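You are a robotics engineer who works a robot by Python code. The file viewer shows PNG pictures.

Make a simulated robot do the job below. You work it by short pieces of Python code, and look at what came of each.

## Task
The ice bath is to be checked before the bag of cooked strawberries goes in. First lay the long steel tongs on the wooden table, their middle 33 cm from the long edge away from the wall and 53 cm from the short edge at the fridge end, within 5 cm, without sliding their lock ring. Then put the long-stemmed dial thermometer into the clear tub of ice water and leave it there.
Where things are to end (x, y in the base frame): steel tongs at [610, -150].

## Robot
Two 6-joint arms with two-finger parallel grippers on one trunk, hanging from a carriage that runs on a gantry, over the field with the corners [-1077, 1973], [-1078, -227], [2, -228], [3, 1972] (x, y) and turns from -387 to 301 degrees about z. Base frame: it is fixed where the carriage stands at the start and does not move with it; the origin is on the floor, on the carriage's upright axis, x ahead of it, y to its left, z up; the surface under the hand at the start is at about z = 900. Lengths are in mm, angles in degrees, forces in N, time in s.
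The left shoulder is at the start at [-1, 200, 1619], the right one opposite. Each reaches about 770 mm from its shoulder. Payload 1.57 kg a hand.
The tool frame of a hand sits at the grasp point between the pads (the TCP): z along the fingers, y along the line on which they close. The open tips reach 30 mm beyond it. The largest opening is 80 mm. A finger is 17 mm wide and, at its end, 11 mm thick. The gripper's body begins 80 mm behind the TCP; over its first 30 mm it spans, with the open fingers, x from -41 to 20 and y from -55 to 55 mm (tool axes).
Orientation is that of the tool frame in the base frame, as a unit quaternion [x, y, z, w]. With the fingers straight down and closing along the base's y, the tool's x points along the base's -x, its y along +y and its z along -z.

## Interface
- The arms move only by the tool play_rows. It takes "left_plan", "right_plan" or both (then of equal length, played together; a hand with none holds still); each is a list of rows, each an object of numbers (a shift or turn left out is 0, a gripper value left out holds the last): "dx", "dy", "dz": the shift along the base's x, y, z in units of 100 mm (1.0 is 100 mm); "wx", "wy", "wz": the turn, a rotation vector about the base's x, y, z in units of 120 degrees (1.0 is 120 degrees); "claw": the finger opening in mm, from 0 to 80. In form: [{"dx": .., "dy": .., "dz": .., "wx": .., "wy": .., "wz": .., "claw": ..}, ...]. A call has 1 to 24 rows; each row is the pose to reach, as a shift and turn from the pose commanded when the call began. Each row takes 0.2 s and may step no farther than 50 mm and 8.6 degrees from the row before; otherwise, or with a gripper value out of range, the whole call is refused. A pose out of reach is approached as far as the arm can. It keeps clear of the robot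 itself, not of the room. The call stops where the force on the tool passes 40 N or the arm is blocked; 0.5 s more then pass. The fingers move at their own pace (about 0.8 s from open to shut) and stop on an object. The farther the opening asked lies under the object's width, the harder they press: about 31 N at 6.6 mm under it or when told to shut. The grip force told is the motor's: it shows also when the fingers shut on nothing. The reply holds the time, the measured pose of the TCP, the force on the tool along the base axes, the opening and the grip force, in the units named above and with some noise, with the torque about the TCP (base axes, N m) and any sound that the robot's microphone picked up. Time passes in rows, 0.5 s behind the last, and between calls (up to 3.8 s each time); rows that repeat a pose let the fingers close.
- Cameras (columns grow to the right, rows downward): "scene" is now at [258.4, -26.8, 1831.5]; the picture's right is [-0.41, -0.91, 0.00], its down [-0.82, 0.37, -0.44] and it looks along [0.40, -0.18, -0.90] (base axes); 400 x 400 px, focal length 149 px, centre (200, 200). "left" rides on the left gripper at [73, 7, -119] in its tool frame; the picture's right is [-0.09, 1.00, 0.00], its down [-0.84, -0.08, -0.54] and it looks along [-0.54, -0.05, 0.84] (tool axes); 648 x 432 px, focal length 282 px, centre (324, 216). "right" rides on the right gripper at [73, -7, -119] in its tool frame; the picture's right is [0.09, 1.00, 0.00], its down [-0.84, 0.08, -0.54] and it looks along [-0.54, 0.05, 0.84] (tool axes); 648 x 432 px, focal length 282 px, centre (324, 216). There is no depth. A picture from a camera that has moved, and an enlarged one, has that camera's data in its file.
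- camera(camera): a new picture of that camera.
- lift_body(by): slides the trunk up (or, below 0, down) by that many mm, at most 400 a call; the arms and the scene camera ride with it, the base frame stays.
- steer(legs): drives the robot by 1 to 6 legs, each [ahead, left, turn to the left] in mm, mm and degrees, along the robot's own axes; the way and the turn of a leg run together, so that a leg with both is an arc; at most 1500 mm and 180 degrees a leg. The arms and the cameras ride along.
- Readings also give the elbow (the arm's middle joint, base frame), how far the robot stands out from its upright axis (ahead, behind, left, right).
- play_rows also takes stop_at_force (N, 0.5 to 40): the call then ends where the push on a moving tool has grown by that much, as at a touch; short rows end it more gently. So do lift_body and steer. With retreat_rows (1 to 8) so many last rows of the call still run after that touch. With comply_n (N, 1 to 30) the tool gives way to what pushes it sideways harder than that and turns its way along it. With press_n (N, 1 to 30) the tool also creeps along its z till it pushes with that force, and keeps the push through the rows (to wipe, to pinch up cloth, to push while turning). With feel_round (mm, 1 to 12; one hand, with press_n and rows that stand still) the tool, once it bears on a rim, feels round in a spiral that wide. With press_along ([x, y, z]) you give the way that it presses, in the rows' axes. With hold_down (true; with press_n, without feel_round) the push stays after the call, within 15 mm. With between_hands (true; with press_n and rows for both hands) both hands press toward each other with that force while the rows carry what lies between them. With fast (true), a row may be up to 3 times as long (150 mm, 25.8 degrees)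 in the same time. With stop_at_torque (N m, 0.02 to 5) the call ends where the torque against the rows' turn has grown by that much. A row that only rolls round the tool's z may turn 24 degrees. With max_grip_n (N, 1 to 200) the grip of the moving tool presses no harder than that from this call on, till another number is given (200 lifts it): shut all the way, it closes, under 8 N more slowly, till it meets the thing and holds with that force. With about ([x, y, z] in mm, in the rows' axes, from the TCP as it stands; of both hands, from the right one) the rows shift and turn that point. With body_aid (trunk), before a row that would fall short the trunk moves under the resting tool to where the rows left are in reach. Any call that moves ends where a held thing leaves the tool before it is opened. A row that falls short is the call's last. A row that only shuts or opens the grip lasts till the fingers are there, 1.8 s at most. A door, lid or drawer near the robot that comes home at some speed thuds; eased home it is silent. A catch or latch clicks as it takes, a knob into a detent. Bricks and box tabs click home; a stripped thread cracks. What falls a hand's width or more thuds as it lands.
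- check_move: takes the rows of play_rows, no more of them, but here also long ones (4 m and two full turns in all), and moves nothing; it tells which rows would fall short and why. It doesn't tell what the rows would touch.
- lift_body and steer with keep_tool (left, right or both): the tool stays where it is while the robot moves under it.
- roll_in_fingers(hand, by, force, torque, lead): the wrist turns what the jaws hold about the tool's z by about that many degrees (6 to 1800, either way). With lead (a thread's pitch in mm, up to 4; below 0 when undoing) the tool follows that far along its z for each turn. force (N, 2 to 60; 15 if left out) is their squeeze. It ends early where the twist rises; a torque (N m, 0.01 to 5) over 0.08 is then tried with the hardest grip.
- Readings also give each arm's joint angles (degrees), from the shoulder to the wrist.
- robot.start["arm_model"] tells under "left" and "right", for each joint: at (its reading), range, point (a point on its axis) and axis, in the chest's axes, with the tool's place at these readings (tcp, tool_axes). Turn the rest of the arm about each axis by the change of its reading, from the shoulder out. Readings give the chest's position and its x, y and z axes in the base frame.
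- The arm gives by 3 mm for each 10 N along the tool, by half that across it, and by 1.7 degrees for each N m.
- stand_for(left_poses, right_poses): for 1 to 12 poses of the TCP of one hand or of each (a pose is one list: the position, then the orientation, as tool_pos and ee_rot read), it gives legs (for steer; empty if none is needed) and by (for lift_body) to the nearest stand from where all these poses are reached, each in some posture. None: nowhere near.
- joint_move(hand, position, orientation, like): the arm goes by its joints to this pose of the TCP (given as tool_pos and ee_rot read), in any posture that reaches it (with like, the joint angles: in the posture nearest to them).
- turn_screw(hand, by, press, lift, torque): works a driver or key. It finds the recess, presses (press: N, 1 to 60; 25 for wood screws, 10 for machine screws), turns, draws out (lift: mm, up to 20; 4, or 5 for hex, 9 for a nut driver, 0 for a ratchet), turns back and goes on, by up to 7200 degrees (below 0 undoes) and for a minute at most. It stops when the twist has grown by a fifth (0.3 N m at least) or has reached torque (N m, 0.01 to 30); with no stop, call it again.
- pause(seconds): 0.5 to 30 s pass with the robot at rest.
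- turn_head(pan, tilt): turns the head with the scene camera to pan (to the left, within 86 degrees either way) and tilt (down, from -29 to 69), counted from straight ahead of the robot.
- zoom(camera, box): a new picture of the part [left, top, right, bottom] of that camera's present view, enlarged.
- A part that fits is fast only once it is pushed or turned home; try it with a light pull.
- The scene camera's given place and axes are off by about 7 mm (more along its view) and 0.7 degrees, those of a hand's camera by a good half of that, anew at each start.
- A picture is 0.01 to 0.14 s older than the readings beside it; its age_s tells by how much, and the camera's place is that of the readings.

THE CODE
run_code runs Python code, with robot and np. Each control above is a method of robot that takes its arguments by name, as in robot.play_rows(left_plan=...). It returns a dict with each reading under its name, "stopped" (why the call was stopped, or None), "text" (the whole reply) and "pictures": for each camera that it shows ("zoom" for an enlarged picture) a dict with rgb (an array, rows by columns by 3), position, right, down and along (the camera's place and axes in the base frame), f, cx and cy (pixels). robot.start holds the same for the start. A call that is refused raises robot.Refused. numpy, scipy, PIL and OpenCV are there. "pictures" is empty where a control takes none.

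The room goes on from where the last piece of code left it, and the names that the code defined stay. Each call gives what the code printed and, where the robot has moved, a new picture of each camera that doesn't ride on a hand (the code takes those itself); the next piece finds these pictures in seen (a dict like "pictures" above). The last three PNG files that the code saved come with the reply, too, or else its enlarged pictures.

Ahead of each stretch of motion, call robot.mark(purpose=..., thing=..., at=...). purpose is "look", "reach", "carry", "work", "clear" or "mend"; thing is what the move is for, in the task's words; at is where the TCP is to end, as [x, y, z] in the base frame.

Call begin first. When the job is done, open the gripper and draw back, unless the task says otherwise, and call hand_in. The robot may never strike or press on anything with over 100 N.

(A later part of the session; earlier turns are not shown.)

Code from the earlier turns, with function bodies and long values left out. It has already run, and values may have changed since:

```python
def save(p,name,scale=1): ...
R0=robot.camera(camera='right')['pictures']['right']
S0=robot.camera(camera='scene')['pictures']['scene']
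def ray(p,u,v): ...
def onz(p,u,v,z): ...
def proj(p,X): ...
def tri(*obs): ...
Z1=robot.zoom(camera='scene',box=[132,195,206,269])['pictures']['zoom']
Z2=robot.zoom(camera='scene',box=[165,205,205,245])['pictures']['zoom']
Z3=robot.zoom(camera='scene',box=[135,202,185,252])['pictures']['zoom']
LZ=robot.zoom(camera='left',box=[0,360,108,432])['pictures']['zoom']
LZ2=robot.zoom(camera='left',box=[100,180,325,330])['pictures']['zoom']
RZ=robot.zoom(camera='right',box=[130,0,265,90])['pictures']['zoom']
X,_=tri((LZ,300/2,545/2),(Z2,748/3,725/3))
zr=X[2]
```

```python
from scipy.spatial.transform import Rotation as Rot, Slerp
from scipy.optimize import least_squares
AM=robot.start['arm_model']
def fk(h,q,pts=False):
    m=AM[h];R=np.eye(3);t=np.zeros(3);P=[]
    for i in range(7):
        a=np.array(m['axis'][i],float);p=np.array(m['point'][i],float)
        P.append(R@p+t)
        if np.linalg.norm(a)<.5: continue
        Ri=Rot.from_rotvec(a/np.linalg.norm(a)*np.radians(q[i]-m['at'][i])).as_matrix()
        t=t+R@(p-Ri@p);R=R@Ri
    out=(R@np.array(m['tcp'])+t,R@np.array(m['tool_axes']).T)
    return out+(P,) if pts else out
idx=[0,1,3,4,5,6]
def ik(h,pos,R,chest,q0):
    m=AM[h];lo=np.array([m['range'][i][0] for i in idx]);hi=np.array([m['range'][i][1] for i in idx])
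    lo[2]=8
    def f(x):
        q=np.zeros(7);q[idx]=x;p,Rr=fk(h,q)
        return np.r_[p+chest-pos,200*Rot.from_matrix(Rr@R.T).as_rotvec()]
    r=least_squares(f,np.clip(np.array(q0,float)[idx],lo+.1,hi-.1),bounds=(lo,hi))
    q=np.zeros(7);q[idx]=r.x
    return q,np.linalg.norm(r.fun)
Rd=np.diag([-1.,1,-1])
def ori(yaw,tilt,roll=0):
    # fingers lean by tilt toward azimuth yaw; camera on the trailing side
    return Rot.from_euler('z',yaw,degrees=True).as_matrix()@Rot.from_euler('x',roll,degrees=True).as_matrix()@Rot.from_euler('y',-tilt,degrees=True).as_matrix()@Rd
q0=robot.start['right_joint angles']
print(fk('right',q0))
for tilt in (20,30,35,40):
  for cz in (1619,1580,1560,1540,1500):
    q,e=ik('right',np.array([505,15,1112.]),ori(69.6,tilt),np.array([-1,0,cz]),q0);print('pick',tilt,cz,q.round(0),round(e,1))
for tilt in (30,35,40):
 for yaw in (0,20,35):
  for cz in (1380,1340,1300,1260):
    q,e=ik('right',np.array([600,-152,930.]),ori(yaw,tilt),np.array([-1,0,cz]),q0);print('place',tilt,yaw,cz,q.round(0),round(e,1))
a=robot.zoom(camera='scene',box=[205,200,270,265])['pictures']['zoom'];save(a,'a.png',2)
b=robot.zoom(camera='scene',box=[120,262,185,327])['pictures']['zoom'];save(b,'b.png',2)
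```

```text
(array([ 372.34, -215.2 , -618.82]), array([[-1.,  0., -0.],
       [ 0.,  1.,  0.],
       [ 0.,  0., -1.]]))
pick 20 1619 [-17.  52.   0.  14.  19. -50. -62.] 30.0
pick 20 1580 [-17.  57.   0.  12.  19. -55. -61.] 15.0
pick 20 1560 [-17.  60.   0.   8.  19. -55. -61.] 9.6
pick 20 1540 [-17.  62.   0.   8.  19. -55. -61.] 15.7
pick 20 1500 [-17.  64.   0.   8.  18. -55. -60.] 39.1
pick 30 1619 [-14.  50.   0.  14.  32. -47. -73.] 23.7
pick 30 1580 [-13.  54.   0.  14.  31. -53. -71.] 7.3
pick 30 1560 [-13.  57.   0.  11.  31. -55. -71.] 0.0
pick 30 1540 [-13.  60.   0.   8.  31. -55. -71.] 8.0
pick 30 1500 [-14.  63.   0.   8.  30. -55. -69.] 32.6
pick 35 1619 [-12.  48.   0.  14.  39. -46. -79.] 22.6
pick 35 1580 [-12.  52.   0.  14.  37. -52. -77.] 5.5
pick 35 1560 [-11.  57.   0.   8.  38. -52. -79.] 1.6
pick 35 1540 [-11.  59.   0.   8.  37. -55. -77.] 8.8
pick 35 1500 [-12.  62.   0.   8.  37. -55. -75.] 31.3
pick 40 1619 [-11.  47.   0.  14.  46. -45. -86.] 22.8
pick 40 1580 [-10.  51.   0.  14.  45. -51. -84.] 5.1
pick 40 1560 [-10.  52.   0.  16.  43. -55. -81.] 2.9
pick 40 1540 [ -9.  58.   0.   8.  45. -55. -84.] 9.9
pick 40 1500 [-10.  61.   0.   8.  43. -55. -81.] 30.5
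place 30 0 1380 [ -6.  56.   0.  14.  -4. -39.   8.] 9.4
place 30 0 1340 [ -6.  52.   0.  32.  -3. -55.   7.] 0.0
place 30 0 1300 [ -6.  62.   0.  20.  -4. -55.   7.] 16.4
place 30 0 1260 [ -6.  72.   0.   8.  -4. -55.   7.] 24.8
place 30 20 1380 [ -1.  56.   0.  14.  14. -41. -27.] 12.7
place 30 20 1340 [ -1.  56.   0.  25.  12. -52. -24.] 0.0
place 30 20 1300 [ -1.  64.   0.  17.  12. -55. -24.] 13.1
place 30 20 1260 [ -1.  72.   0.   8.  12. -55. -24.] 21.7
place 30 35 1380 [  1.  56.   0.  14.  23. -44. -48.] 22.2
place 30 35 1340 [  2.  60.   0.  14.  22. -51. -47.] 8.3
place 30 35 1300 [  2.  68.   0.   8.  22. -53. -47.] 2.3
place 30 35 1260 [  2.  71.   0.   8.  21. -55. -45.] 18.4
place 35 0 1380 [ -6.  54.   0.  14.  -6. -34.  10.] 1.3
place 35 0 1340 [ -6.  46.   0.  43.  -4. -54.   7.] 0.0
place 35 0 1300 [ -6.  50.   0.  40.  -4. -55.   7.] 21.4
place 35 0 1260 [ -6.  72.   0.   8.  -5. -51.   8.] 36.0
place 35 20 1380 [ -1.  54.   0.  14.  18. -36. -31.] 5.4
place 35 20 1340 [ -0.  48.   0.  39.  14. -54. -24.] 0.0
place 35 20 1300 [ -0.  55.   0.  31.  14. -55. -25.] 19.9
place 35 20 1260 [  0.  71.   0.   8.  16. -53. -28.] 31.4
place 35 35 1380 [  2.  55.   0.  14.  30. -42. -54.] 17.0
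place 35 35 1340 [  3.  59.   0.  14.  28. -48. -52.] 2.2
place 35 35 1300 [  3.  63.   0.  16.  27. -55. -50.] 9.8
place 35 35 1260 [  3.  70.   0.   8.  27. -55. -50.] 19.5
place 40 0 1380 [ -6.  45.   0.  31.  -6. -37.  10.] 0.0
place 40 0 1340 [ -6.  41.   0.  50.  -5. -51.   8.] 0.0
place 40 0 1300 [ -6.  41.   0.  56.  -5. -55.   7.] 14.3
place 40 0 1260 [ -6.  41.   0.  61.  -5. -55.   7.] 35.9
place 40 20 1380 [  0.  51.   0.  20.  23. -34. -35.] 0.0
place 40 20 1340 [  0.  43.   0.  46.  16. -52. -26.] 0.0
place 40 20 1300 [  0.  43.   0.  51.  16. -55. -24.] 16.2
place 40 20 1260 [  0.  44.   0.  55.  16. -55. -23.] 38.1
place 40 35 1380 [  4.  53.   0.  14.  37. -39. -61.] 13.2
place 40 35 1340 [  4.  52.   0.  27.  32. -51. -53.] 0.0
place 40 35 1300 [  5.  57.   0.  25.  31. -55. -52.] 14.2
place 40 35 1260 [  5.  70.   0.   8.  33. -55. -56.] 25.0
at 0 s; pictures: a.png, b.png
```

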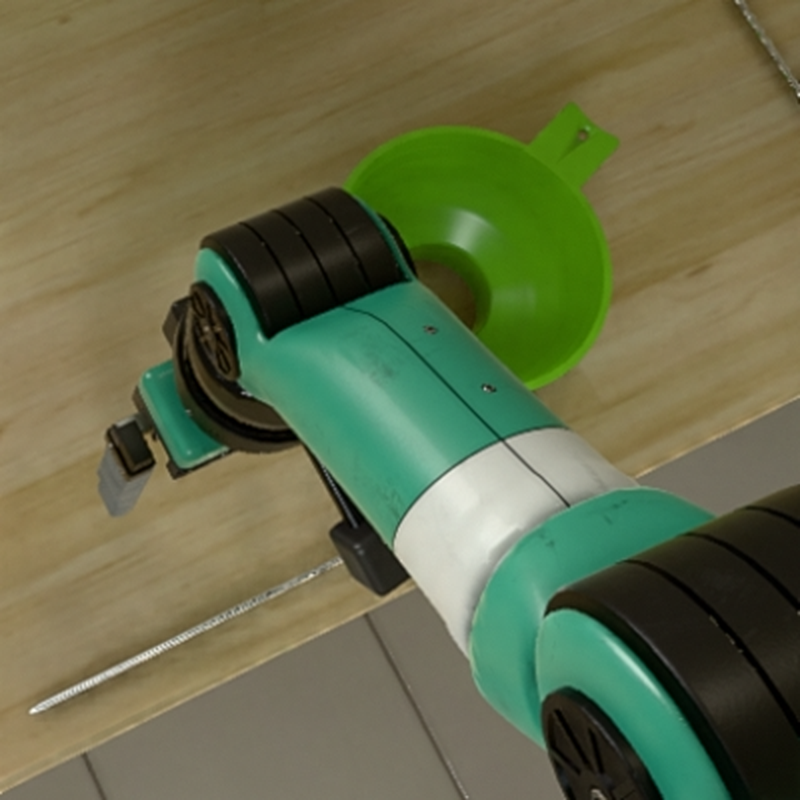

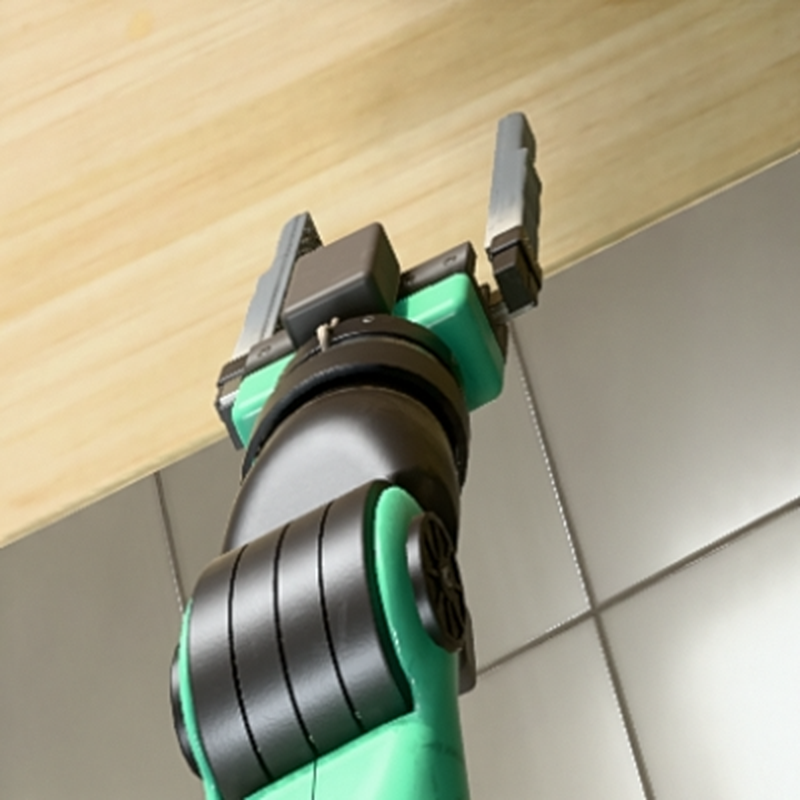

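```python
# funnel rim: circle fit from two cameras
pa=[(350,180),(400,138),(460,127),(520,142),(590,205),(612,280),(590,345),(535,388)]
pr=[(10,178),(130,198),(230,250),(310,330),(345,420),(330,490),(220,590),(110,583),(10,550)]
def circ(P):
    P=np.array(P)[:,:2];A=np.c_[2*P,np.ones(len(P))];s=np.linalg.lstsq(A,(P**2).sum(1),rcond=None)[0];return s[:2],np.sqrt(s[2]+s[:2]@s[:2])
for z in (960,970,980,990):
    print(z,circ([onz(a,u/2,v/2,z) for u,v in pa]),circ([onz(R0,u/2,v/2,z) for u,v in pr]))
print('jug',onz(S0,690/3,578/3,900),'bottle',onz(S0,537/3,510/3,900))
def wik(pos,R,stand,q0,h='right'):
    x,y,H,cz=stand;Rz=Rot.from_euler('z',H,degrees=True).as_matrix()
    return ik(h,Rz.T@(np.array(pos,float)-[x,y,0]),Rz.T@R,np.array([-3,-1,cz]),q0)
for tilt in (35,40):
 for gy in (-200,-222):
  for H in (26,30,34,38,42):
    st=(0,gy,H,1619);o=[]
    for pos,R in (([500,5,1165],ori(69.6,tilt+4)),([500,5,1113],ori(69.6,tilt)),([510,0,1145],ori(69.6,tilt)),([592,-160,1145],ori(28,tilt))):
        q,e=wik(pos,R,st,[0,20,0,50,0,-40,0]);o.append(f'el{q[3]:.0f} j4 {q[4]:.0f} j5 {q[5]:.0f} e{e:.0f}')
    print(tilt,gy,H,' | '.join(o))
```

```text
960 (array([ 408.49, -383.51]), np.float64(69.06462577765157)) (array([ 412.38, -395.03]), np.float64(83.04890360625016))
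970 (array([ 406.76, -379.41]), np.float64(68.27214584905195)) (array([ 405.16, -384.03]), np.float64(77.79264388440306))
980 (array([ 405.04, -375.32]), np.float64(67.47966592044801)) (array([ 397.94, -373.03]), np.float64(72.53638416256331))
990 (array([ 403.32, -371.23]), np.float64(66.68718599184614)) (array([ 390.72, -362.03]), np.float64(67.2801244407326))
jug [ 637.69 -432.04  900.  ] bottle [ 974.05 -170.43  900.  ]
35 -200 26 el43 j4 27 j5 -52 e0 | el14 j4 32 j5 -35 e13 | el14 j4 31 j5 -40 e2 | el52 j4 4 j5 -50 e0
35 -200 30 el52 j4 26 j5 -55 e1 | el14 j4 32 j5 -36 e4 | el36 j4 25 j5 -50 e0 | el59 j4 4 j5 -53 e0
35 -200 34 el57 j4 26 j5 -55 e8 | el33 j4 27 j5 -45 e0 | el47 j4 24 j5 -55 e0 | el65 j4 4 j5 -55 e2
35 -200 38 el63 j4 25 j5 -55 e14 | el45 j4 25 j5 -50 e0 | el52 j4 24 j5 -55 e8 | el69 j4 5 j5 -55 e7
35 -200 42 el68 j4 25 j5 -55 e19 | el53 j4 23 j5 -53 e0 | el58 j4 23 j5 -55 e15 | el73 j4 5 j5 -55 e11
35 -222 26 el32 j4 28 j5 -46 e0 | el14 j4 30 j5 -33 e23 | el14 j4 29 j5 -38 e11 | el47 j4 2 j5 -48 e0
35 -222 30 el44 j4 26 j5 -51 e0 | el14 j4 30 j5 -34 e13 | el14 j4 29 j5 -39 e1 | el55 j4 2 j5 -51 e0
35 -222 34 el53 j4 24 j5 -55 e0 | el14 j4 31 j5 -35 e3 | el37 j4 24 j5 -50 e0 | el61 j4 2 j5 -54 e0
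35 -222 38 el58 j4 24 j5 -55 e6 | el34 j4 25 j5 -44 e0 | el48 j4 22 j5 -55 e0 | el66 j4 3 j5 -55 e3
35 -222 42 el64 j4 24 j5 -55 e12 | el45 j4 23 j5 -49 e0 | el53 j4 22 j5 -55 e7 | el71 j4 3 j5 -55 e8
40 -200 26 el46 j4 33 j5 -49 e0 | el14 j4 41 j5 -32 e11 | el25 j4 35 j5 -41 e0 | el56 j4 5 j5 -45 e0
40 -200 30 el54 j4 31 j5 -52 e0 | el14 j4 42 j5 -33 e1 | el40 j4 31 j5 -48 e0 | el62 j4 5 j5 -48 e0
40 -200 34 el61 j4 30 j5 -54 e0 | el37 j4 33 j5 -42 e0 | el50 j4 29 j5 -52 e0 | el67 j4 5 j5 -50 e0
40 -200 38 el66 j4 29 j5 -55 e3 | el47 j4 31 j5 -46 e0 | el57 j4 28 j5 -55 e0 | el72 j4 6 j5 -52 e0
40 -200 42 el71 j4 29 j5 -55 e8 | el54 j4 29 j5 -49 e0 | el62 j4 27 j5 -55 e5 | el77 j4 6 j5 -54 e0
40 -222 26 el36 j4 34 j5 -43 e0 | el14 j4 39 j5 -30 e20 | el14 j4 37 j5 -35 e7 | el51 j4 3 j5 -43 e0
40 -222 30 el47 j4 31 j5 -48 e0 | el14 j4 40 j5 -31 e10 | el27 j4 33 j5 -41 e0 | el58 j4 3 j5 -46 e0
40 -222 34 el55 j4 29 j5 -51 e0 | el14 j4 41 j5 -31 e0 | el41 j4 29 j5 -47 e0 | el64 j4 3 j5 -49 e0
40 -222 38 el61 j4 28 j5 -53 e0 | el38 j4 31 j5 -41 e0 | el50 j4 27 j5 -51 e0 | el69 j4 3 j5 -51 e0
40 -222 42 el67 j4 28 j5 -55 e1 | el47 j4 29 j5 -45 e0 | el58 j4 26 j5 -54 e0 | el74 j4 4 j5 -52 e0
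at 0 s; pictures: none, as the robot has not moved
```

```python
last=robot.start
def cur(h='right'):
    return np.array(last[h+'_tool_pos'],float),Rot.from_quat(last[h+'_ee_rot']).as_matrix()
def bez(P,t):
    P=[np.array(p,float) for p in P]
    while len(P)>1: P=[(1-t)*a+t*b for a,b in zip(P[:-1],P[1:])]
    return P[0]
def sample(fn,v=42,w=7.8,n=None,ramp=1.5):
    T=np.linspace(0,1,201);D=[fn(t) for t in T]
    c=[0]
    for (p,R),(p2,R2) in zip(D[:-1],D[1:]):
        c.append(c[-1]+max(np.linalg.norm(p2-p)/v,np.degrees(Rot.from_matrix(R2@R.T).magnitude())/w,1e-9))
    c=np.array(c)
    if n is None: n=int(np.ceil(c[-1]+ramp))
    tt=np.linspace(0,n,n*50+1);sp=np.minimum(1,np.minimum(tt,n-tt)/ramp);s=np.r_[0,np.cumsum((sp[1:]+sp[:-1])/2)];s/=s[-1]
    return [fn(np.interp(s[50*k]*c[-1],c,T)) for k in range(1,n+1)]
def rows(poses,claw=None,h='right'):
    p0,R0_=cur(h);out=[]
    for i,(p,R) in enumerate(poses):
        d=(p-p0)/100;w=np.degrees(Rot.from_matrix(R@R0_.T).as_rotvec())/120
        r=dict(dx=d[0],dy=d[1],dz=d[2],wx=w[0],wy=w[1],wz=w[2])
        c=claw[i] if isinstance(claw,(list,np.ndarray)) else claw
        if c is not None: r['claw']=c
        out.append({k:float(x) for k,x in r.items()})
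    return out
def slerp(Ra,Rb,t): return Rot.from_rotvec(t*Rot.from_matrix(Rb@Ra.T).as_rotvec()).as_matrix()@Ra
def box(x,y,z,s=6):
    g=[np.linspace(a,b,max(2,int((b-a)/s)+1)) for a,b in (x,y,z)]
    return np.array(np.meshgrid(*g)).reshape(3,-1).T
def hand(op):
    return np.vstack([box((-9,9),(op/2,op/2+11),(0,30)),box((-9,9),(-op/2-11,-op/2),(0,30)),box((-12,12),(op/2,op/2+20),(-80,0)),box((-12,12),(-op/2-20,-op/2),(-80,0)),box((-41,20),(-62,62),(-110,-80)),box((-42,42),(-50,50),(-250,-110),10),box((45,104),(-31,17),(-152,-106))])
from scipy.spatial import cKDTree
def tongs_cloud(mid,yaw,z0):
    return box((-160,160),(-20,20),(0,36))@Rot.from_euler('z',yaw,degrees=True).as_matrix().T+[mid[0],mid[1],z0]
def clear(poses,cloud,op=80):
    T=cKDTree(cloud);H=hand(op)
    return [int(T.query(H@R.T+p)[0].min()) for p,R in poses]
def stand():
    x,y,H=last['robot x, y, heading'];return (x,y,H,last['chest position'][2])
def iks(poses,st=None,q=None,pr=True):
    st=st or stand();q=last['right_joint angles'] if q is None else q
    for p,R in poses:
        q,e=wik(p,R,st,q)
        if pr: print(p.round(0),q[idx].round(0),round(e,1))
    return q
p0,Rr0=cur()
P=sample(lambda t:(bez([p0,[425,-228,1120],[490,-215,1185],[531,-120,1172]],t),ori(33.6*t**1.5,44*(1-(1-t)**1.6))))
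iks(P);print(clear(P,tongs_cloud((508,24),69.6,1083)))
print(robot.check_move(right_plan=rows(P,54))['text'])
```

```text
[ 376. -217. 1011.] [  3.  35.  21.   0. -55.  -3.] 8.1
[ 392. -219. 1042.] [  3.  36.  23.   1. -55.  -5.] 29.5
[ 410. -219. 1074.] [  4.  15.  63.   2. -55.  -8.] 40.8
[ 429. -217. 1103.] [  4.  12.  73.   5. -55. -12.] 39.0
[ 448. -211. 1128.] [  5.  11.  78.   8. -55. -17.] 34.2
[ 469. -201. 1148.] [  5.  13.  80.  12. -55. -22.] 28.0
[ 489. -184. 1164.] [  4.  16.  78.  17. -55. -28.] 20.9
[ 509. -161. 1172.] [  4.  20.  74.  23. -55. -35.] 13.0
[ 526. -131. 1173.] [  2.  25.  67.  27. -55. -41.] 5.1
[ 531. -120. 1172.] [  1.  27.  64.  29. -55. -44.] 2.3
[40, 40, 43, 35, 26, 15, 18, 30, 32, 31]
right hand would fall short: row 1, 2, 3, 4, 5, 6, 7, 8, 9, 10 (row 1: joint 3 at its end (1 is at the shoulder); short by 7.0 mm and 1.0 degrees; another posture of the arm reaches the last pose; with body_aid the robot looks for a place from which the rows are in reach)
at 0 s; pictures: scene
```

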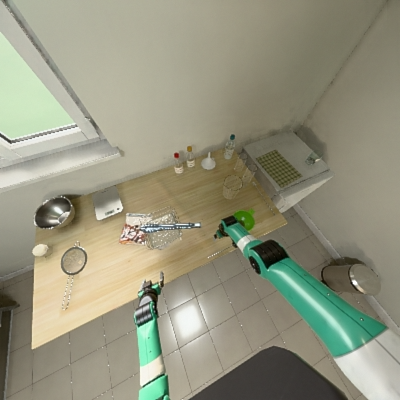

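```python
def wfk(q,st=None,h='right'):
    x,y,H,cz=st or stand();Rz=Rot.from_euler('z',H,degrees=True).as_matrix()
    p,R=fk(h,q);return Rz@(p+np.array([-3,-1,cz]))+[x,y,0],Rz@R
print(wfk(q0)[0],p0)
qa=np.array(q0);qb,e=wik([540,-122,1172],ori(33.6,45),stand(),q0);print(qb,e)
def fn(t):
    s=np.array([t,t,0,t,t**2,t,t**1.5]);q=qa+(qb-qa)*s;q[5]+=5*np.sin(np.pi*t);q[0]+=2*np.sin(np.pi*t)
    p,R=wfk(q);return p+(1-t)*(p0-wfk(qa)[0]),R
P=sample(fn)
iks(P);print(clear(P,tongs_cloud((508,24),69.6,1083)))
print(robot.check_move(right_plan=rows(P,54))['text'])
```

```text
[ 371.82 -214.55 1000.28] [ 370.9 -215.5 1000.1]
[  1.56  28.45   0.    60.55  30.24 -53.76 -45.41] 5.070916063397929e-13
[ 384. -218. 1004.] [  3.  35.  20.   0. -53.  -3.] 0.0
[ 420. -221. 1018.] [  3.  35.  24.   1. -50.  -6.] 0.0
[ 455. -220. 1038.] [  4.  34.  31.   3. -48. -11.] 0.0
[ 485. -213. 1062.] [  4.  33.  37.   7. -48. -17.] 0.0
[ 508. -198. 1088.] [  4.  32.  44.  12. -48. -24.] 0.0
[ 524. -177. 1114.] [  3.  30.  50.  17. -50. -31.] 0.0
[ 534. -153. 1140.] [  2.  29.  55.  23. -52. -37.] 0.0
[ 539. -130. 1163.] [  2.  29.  59.  28. -53. -43.] 0.0
[ 540. -122. 1172.] [  2.  28.  61.  30. -54. -45.] 0.0
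[38, 32, 25, 21, 11, 11, 20, 35, 38]
every row is in reach
at 0 s; pictures: scene
```

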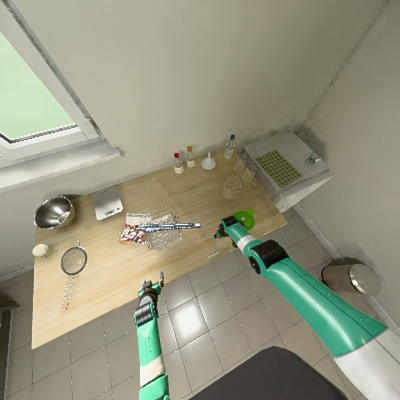

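```python
qb,e=wik([538,-124,1172],ori(33.6,45),stand(),q0)
def fn(t):
    s=np.array([t,t,0,t,t**2,t,t**1.5]);q=qa+(qb-qa)*s;q[5]+=4*np.sin(np.pi*t);q[0]+=4.5*np.sin(np.pi*t)
    p,R=wfk(q);return p+(1-t)*(p0-wfk(qa)[0]),R
P=sample(fn)
c=clear(P,tongs_cloud((508,24),69.6,1083));print(c)
pl=rows(P,54)
ck=robot.check_move(right_plan=pl)['text'];print(ck)
def show(r):
    print({k:r[k] for k in r if k.startswith('right') or k in('stopped','clock','robot x, y, heading','chest position','left_tool_pos') or 'sound' in k or 'heard' in k})
if min(c)>=18 and 'every row' in ck:
    robot.mark(purpose='reach',thing='steel tongs',at=[501,6,1113])
    last=robot.play_rows(right_plan=pl);print(last['text'])
    R1=robot.camera(camera='right')['pictures']['right'];save(R1,'R1.png',2)
```

```text
[40, 42, 42, 43, 34, 21, 17, 24, 35, 37]
every row is in reach
at 0 s; pictures: scene
```

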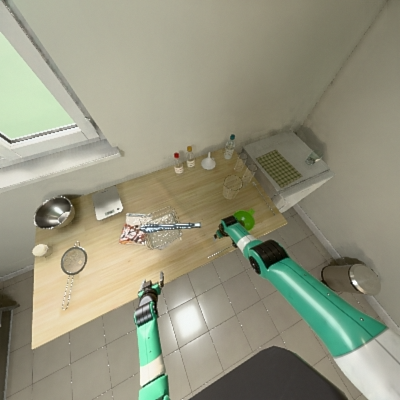

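```python
robot.mark(purpose='reach',thing='steel tongs',at=[501,6,1113])
last=robot.play_rows(right_plan=pl);print(last['text'])
R1=robot.camera(camera='right')['pictures']['right'];save(R1,'R1.png',2)
```

```text
clock: 2.5
left_tool_pos: [321.2, 199.2, 999.9]
left_ee_rot: [0.0, 0.969, 0.0, 0.247]
left_force: [-0.2, 0.0, -0.2]
left_moment: [0.02, 0.02, 0.0]
left_opening: 80.1
left_grasp_force: 0.1
left_joint angles: [0.0, -5.0, 0.0, 73.7, -0.1, -40.1, 0.1]
left_elbow: [6.4, 202.4, 1311.4]
right_tool_pos: [537.5, -124.5, 1170.9]
right_ee_rot: [-0.267, 0.886, 0.11, 0.364]
right_force: [-0.3, 0.2, 0.4]
right_moment: [0.0, 0.0, 0.01]
right_opening: 53.9
right_grasp_force: 0.0
right_joint angles: [1.7, 28.1, 0.0, 61.1, 30.1, -54.2, -45.3]
right_elbow: [171.4, -207.4, 1367.8]
right joints allow a turn about the tool's z of: [210.0, -120.0]
trunk travel left (down, up): [-618.0, 18.0]
robot x, y, heading: [2.1, 1.0, 0.1]
stands out: [582.0, 94.0, 263.0, 266.0]
chest position: [-1.1, -0.1, 1619.1]
chest axes: [[1.0, 0.0, 0.0], [0.0, 1.0, 0.0], [0.0, 0.0, 1.0]]
head pan, tilt: [-24.2, 64.0]
at 3 s; pictures: scene, R1.png
```

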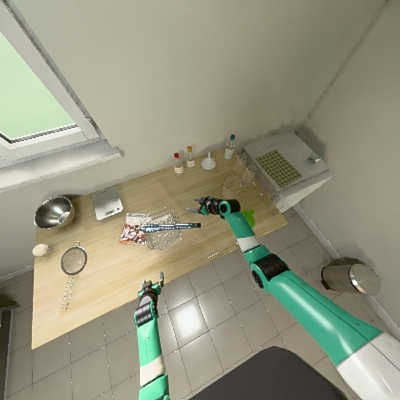

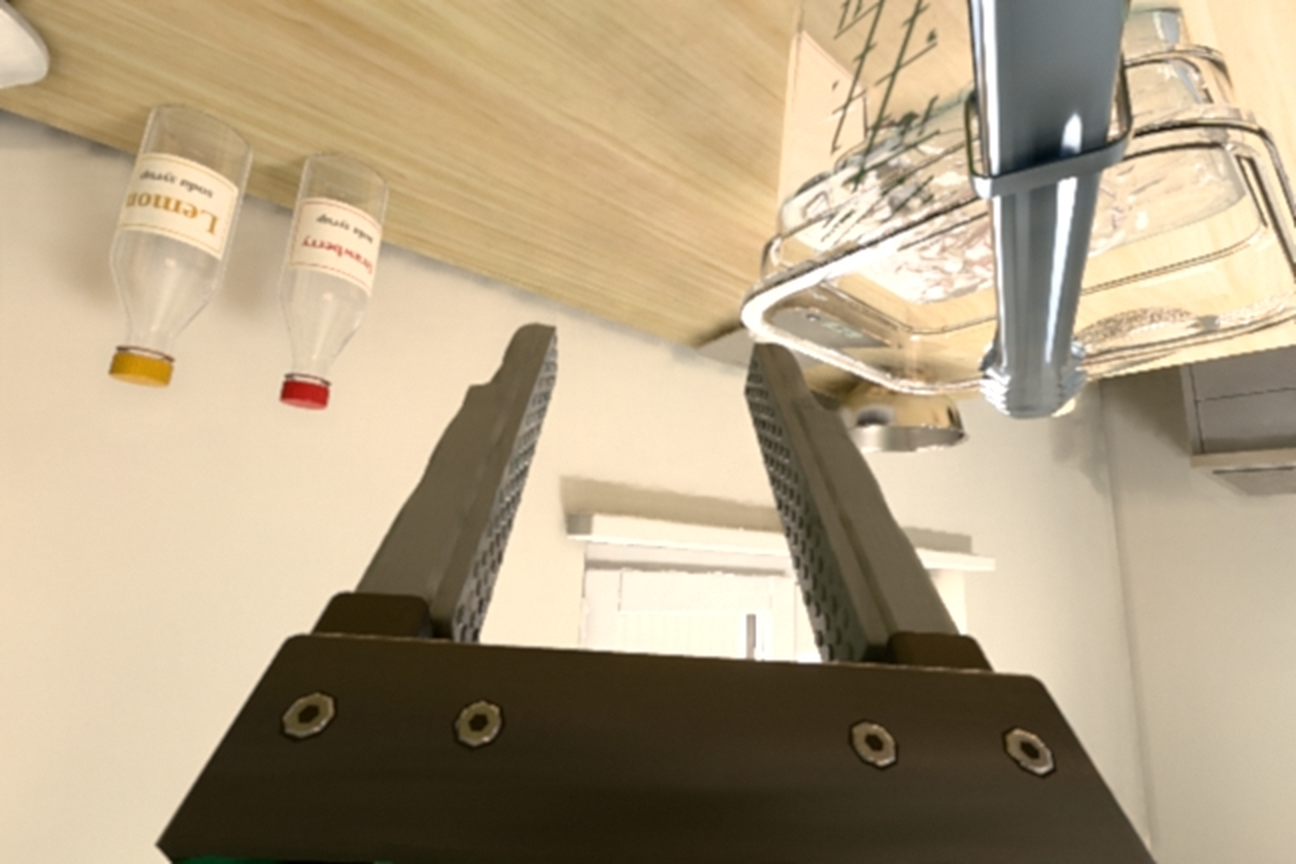

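```python
print(R1['position'])
print('ring top',tri((R1,1055/2,172/2),(Z2,740/3,598/3)))
print('ring far corner',tri((R1,978/2,188/2),(Z2,738/3,522/3)),'near',tri((R1,1125/2,148/2),(Z2,744/3,678/3)))
print('tip top',tri((R1,1030/2,417/2),(Z1,150/3,535/3)))
print('rim far right corner',tri((R1,742/2,316/2),(Z1,640/3,188/3)))
for z in (1105,1110,1115):
  for n,(u,v) in dict(a=(993,230),b=(1092,230),c=(1000,330),d=(1075,330)).items(): print(z,n,onz(R1,u/2,v/2,z))
T1=robot.zoom(camera='scene',box=[200,205,266,271])['pictures']['zoom'];save(T1,'T1.png',3)
R1z=robot.zoom(camera='right',box=[360,20,648,212])['pictures']['zoom'];save(R1z,'R1z.png',2)
```

```text
[ 428.6 -204.  1203.1]
ring top (array([ 469.3,  -66.7, 1112.8]), [3.7, 3.7])
ring far corner (array([ 482.9,  -71.3, 1111.1]), [2.8, 2.8]) near (array([ 457.2,  -62.5, 1111.4]), [3.4, 3.4])
tip top (array([ 553.4,  157.2, 1111.5]), [3.4, 3.4])
rim far right corner (array([ 615.3,  -15.8, 1084.2]), [2.7, 2.7])
1105 a [ 488.54  -41.3  1105.  ]
1105 b [ 470.56  -22.01 1105.  ]
1105 c [ 516.11   32.91 1105.  ]
1105 d [ 496.56   51.89 1105.  ]
1110 a [ 485.48  -49.59 1110.  ]
1110 b [ 468.42  -31.28 1110.  ]
1110 c [ 511.65   20.83 1110.  ]
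1110 d [ 493.1    38.85 1110.  ]
1115 a [ 482.43  -57.88 1115.  ]
1115 b [ 466.28  -40.56 1115.  ]
1115 c [ 507.19    8.76 1115.  ]
1115 d [ 489.63   25.81 1115.  ]
at 3 s; pictures: T1.png, R1z.png
```

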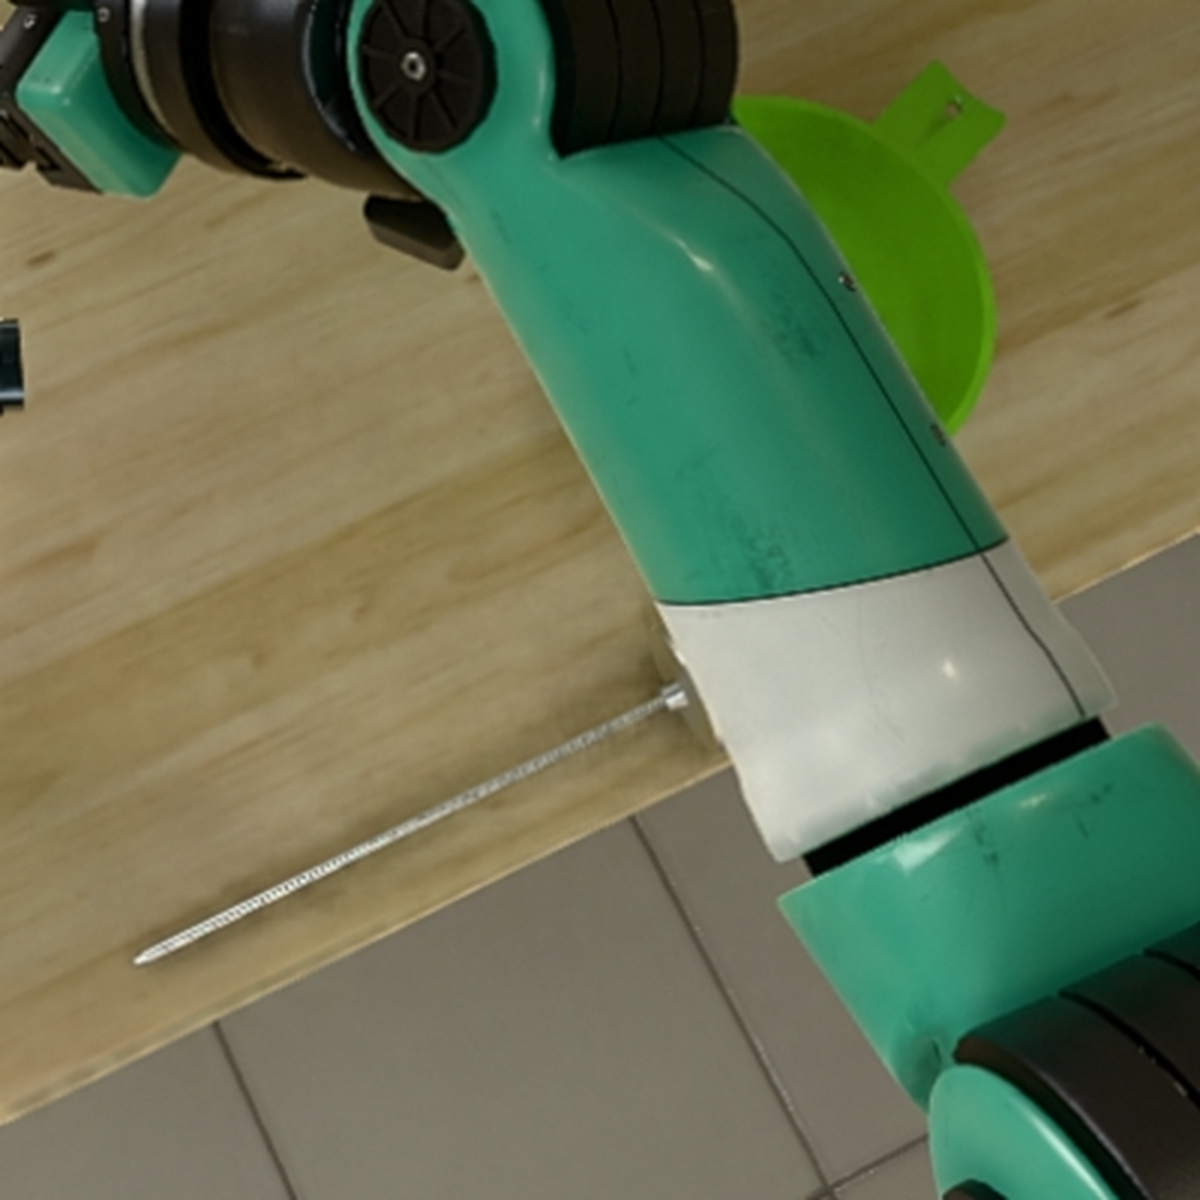

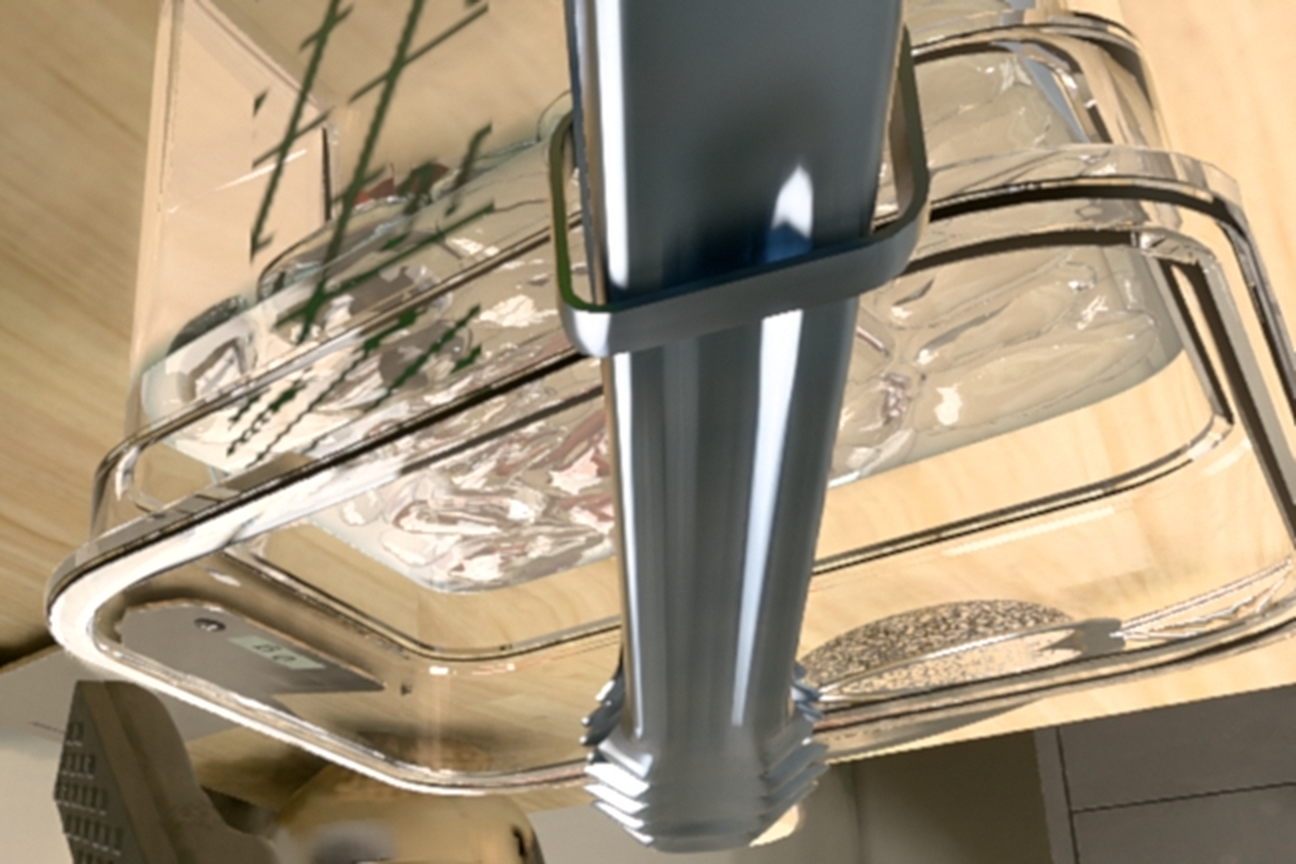

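```python
def leg(x,y,H):
    x0,y0,H0=last['robot x, y, heading'];th=np.radians(H-H0);a=-(np.radians(H0)+th/2)
    D=np.array([x-x0,y-y0])/np.sinc(th/2/np.pi)
    return [float(np.cos(a)*D[0]-np.sin(a)*D[1]),float(np.sin(a)*D[0]+np.cos(a)*D[1]),float(H-H0)]
print('hub',tri((T1,668/3,697/3),(RZ,730/2,325/2)),onz(T1,668/3,697/3,922),onz(T1,135/3,962/3,902))
lg=leg(-2,-203,36.3);print(lg)
robot.mark(purpose='reach',thing='steel tongs',at=[496,12,1114])
last=robot.steer(legs=[lg]);print(last['text'])
R2=robot.camera(camera='right')['pictures']['right'];save(R2,'R2.png',2)
L2=robot.camera(camera='left')['pictures']['left'];save(L2,'L2.png',2)
S2=robot.camera(camera='scene')['pictures']['scene']
def zs(X,w=66,cam='scene'):
    S=robot.camera(camera=cam)['pictures'][cam];u,v=proj(S,X);Hh,W=S['rgb'].shape[:2];h=w*Hh/W
    u=np.clip(u,w/2,W-w/2);v=np.clip(v,h/2,Hh-h/2)
    return robot.zoom(camera=cam,box=[int(round(u-w/2)),int(round(v-h/2)),int(round(u-w/2)+w),int(round(v-h/2)+h)])['pictures']['zoom']
Z4=zs([515,40,1090],72);save(Z4,'Z4.png',3)
```

```text
hub (array([ 306.3, -279.2,  956.2]), [2.9, 2.9]) [ 311.02 -290.35  922.  ] [310.38 -97.73 902.  ]
[-68.74899241193732, -195.75340953443688, 36.199999999999996]
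clock: 4.8
left_tool_pos: [132.8, 149.7, 1000.3]
left_ee_rot: [-0.306, 0.919, 0.078, 0.235]
left_force: [0.0, 0.1, -0.1]
left_moment: [0.0, -0.02, -0.04]
left_opening: 80.1
left_grasp_force: 0.0
left_joint angles: [0.0, -5.0, 0.0, 73.7, -0.1, -40.0, 0.1]
left_elbow: [-116.4, -38.3, 1315.9]
right_tool_pos: [501.3, 20.7, 1171.3]
right_ee_rot: [-0.531, 0.757, 0.22, 0.312]
right_force: [0.6, 0.2, -0.1]
right_moment: [-0.01, 0.0, -0.01]
right_opening: 53.9
right_grasp_force: 0.0
right_joint angles: [1.8, 28.2, 0.0, 61.0, 30.2, -54.2, -45.3]
right_elbow: [255.6, -266.0, 1367.4]
trunk travel left (down, up): [-618.0, 18.0]
robot x, y, heading: [-7.5, -204.7, 37.0]
stands out: [582.0, 94.0, 263.0, 266.0]
chest position: [-4.1, -203.1, 1618.2]
chest axes: [[0.7999, 0.6002, 0.0], [-0.6002, 0.7999, 0.0001], [0.0001, -0.0001, 1.0]]
head pan, tilt: [-24.2, 64.0]
at 5 s; pictures: scene, R2.png, L2.png, Z4.png
```

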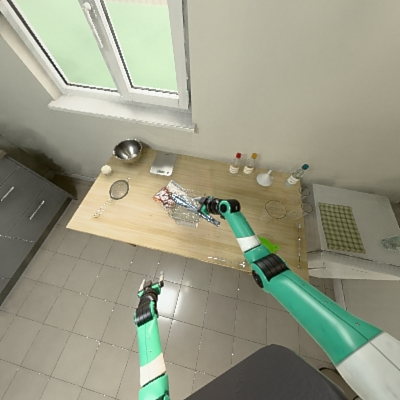

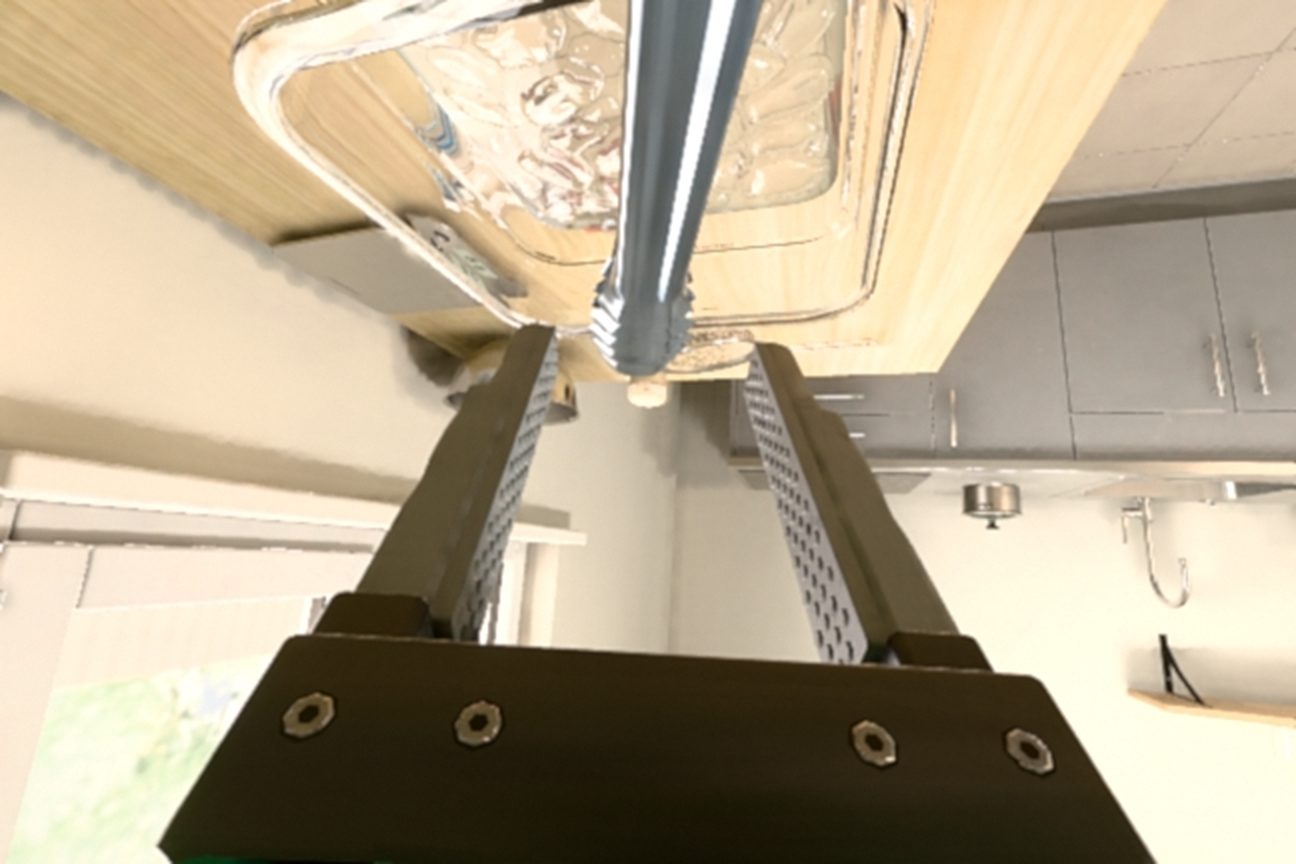

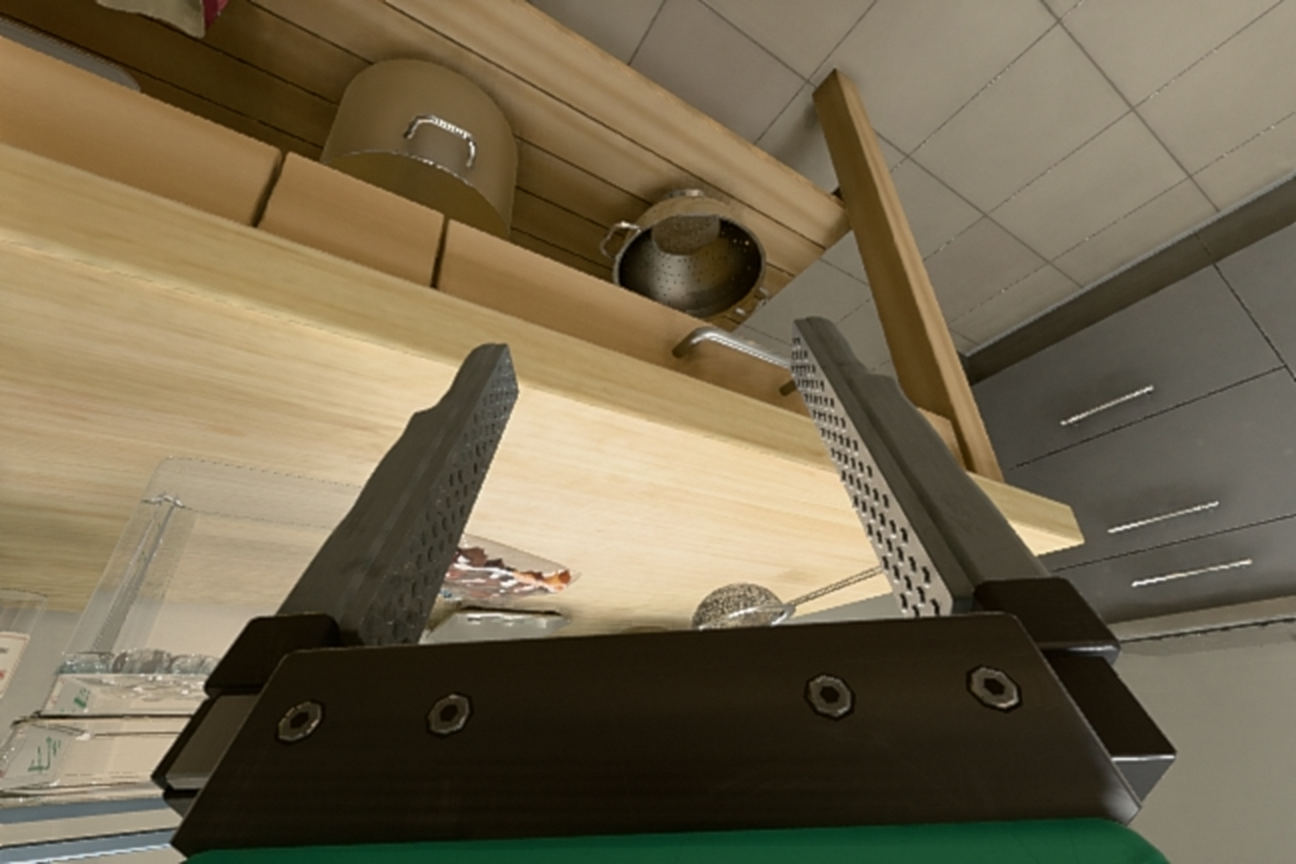

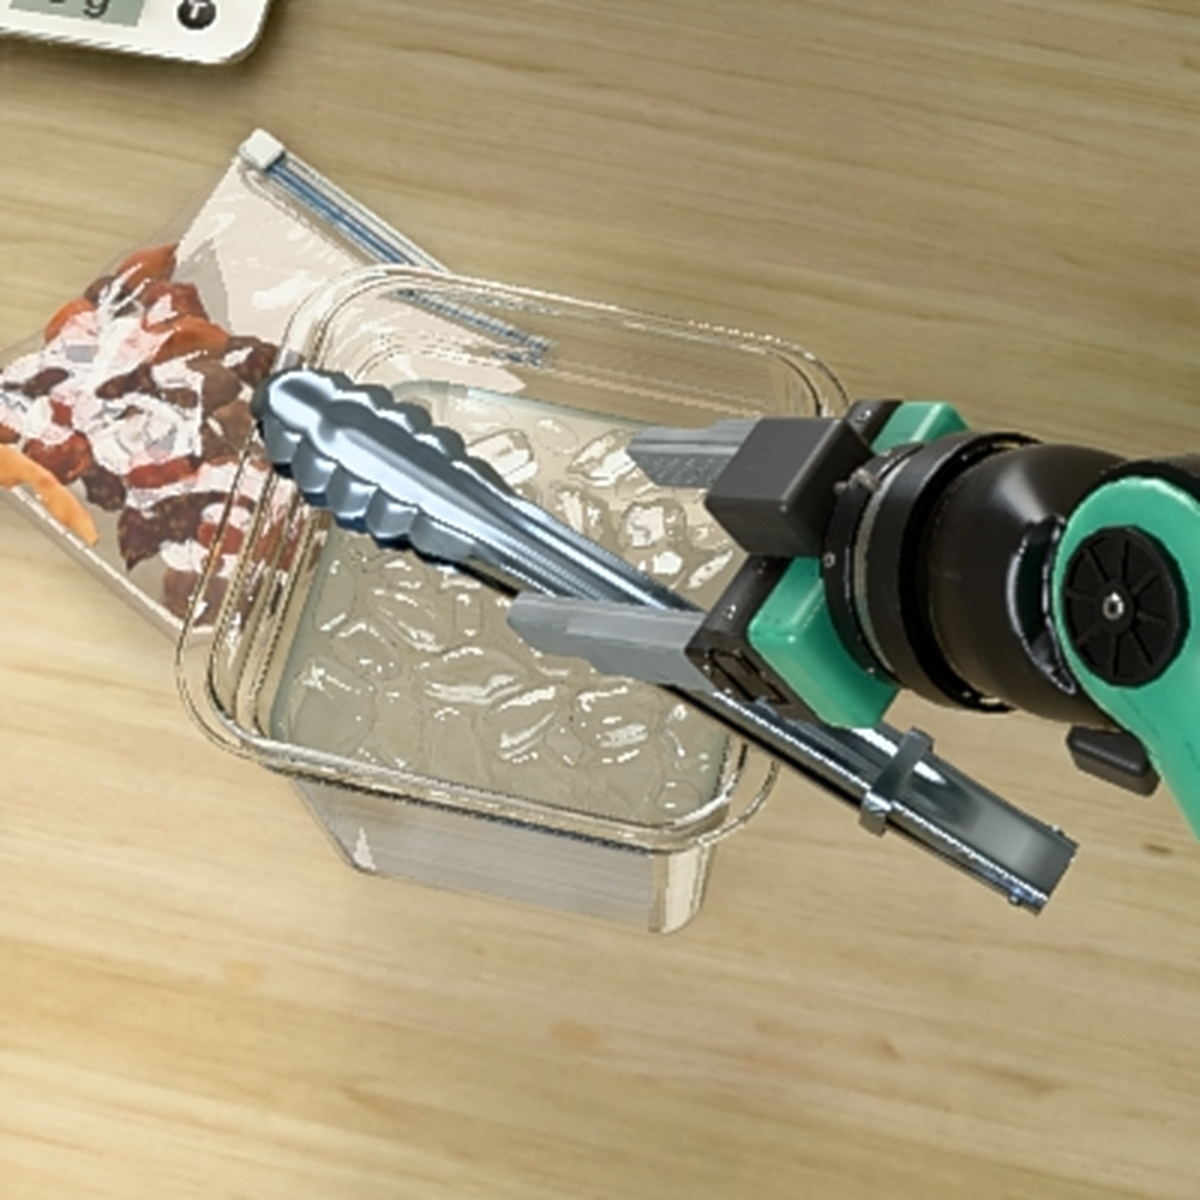

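```python
L2z=robot.zoom(camera='left',box=[0,312,180,432])['pictures']['zoom'];save(L2z,'L2z.png',2)
for z in (1108,1112):
  for (u1,v1,u2,v2) in ((630,10,760,18),(623,150,720,158),(616,250,692,256),(594,325,692,332)):
    A=onz(R2,u1/2,v1/2,z);B=onz(R2,u2/2,v2/2,z);print(z,(A+B)/2,np.linalg.norm(A-B))
# camera check with finger tips
p,R=cur()
for s in(-1,1): print(2*proj(R2,p+R@[8.5,s*27,30]),2*proj(R2,p+R@[-8.5,s*27,30]))
print('hinge',tri((Z4,1060/3,878/3),(Z1,1123/3,485/3)),'tip',tri((Z4,258/3,385/3),(Z1,124/3,548/3)))
T2=zs([305,-230,910],66);save(T2,'T2.png',3)
R2z=robot.zoom(camera='right',box=[243,130,405,238])['pictures']['zoom'];save(R2z,'R2z.png',2)
for s in(-1,1): print(2*proj(R2z,p+R@[8.5,s*27,30]),2*proj(R2z,p+R@[-8.5,s*27,30]))
```

```text
1108 [ 483.51  -28.75 1108.  ] 23.30455512138324
1108 [ 496.08    5.37 1108.  ] 23.53378769214636
1108 [ 512.36   48.65 1108.  ] 24.507181862944556
1108 [ 533.4   107.44 1108.  ] 42.168531336676686
1112 [ 482.65  -32.12 1112.  ] 22.324342497981203
1112 [ 494.69    0.57 1112.  ] 22.543933320236928
1112 [ 510.28   42.02 1112.  ] 23.476385570076243
1112 [ 530.44   98.34 1112.  ] 40.39488122787844
[557.59 333.33] [557.11 386.8 ]
[748.02 350.06] [737.26 401.72]
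hinge (array([ 444. , -116.5, 1131.2]), [1.0, 1.0]) tip (array([ 547.8,  160.2, 1130.8]), [0.6, 0.6])
[286.41 293.39] [284.49 507.21]
[1048.02  360.28] [1004.99  566.92]
at 5 s; pictures: L2z.png, T2.png, R2z.png
```

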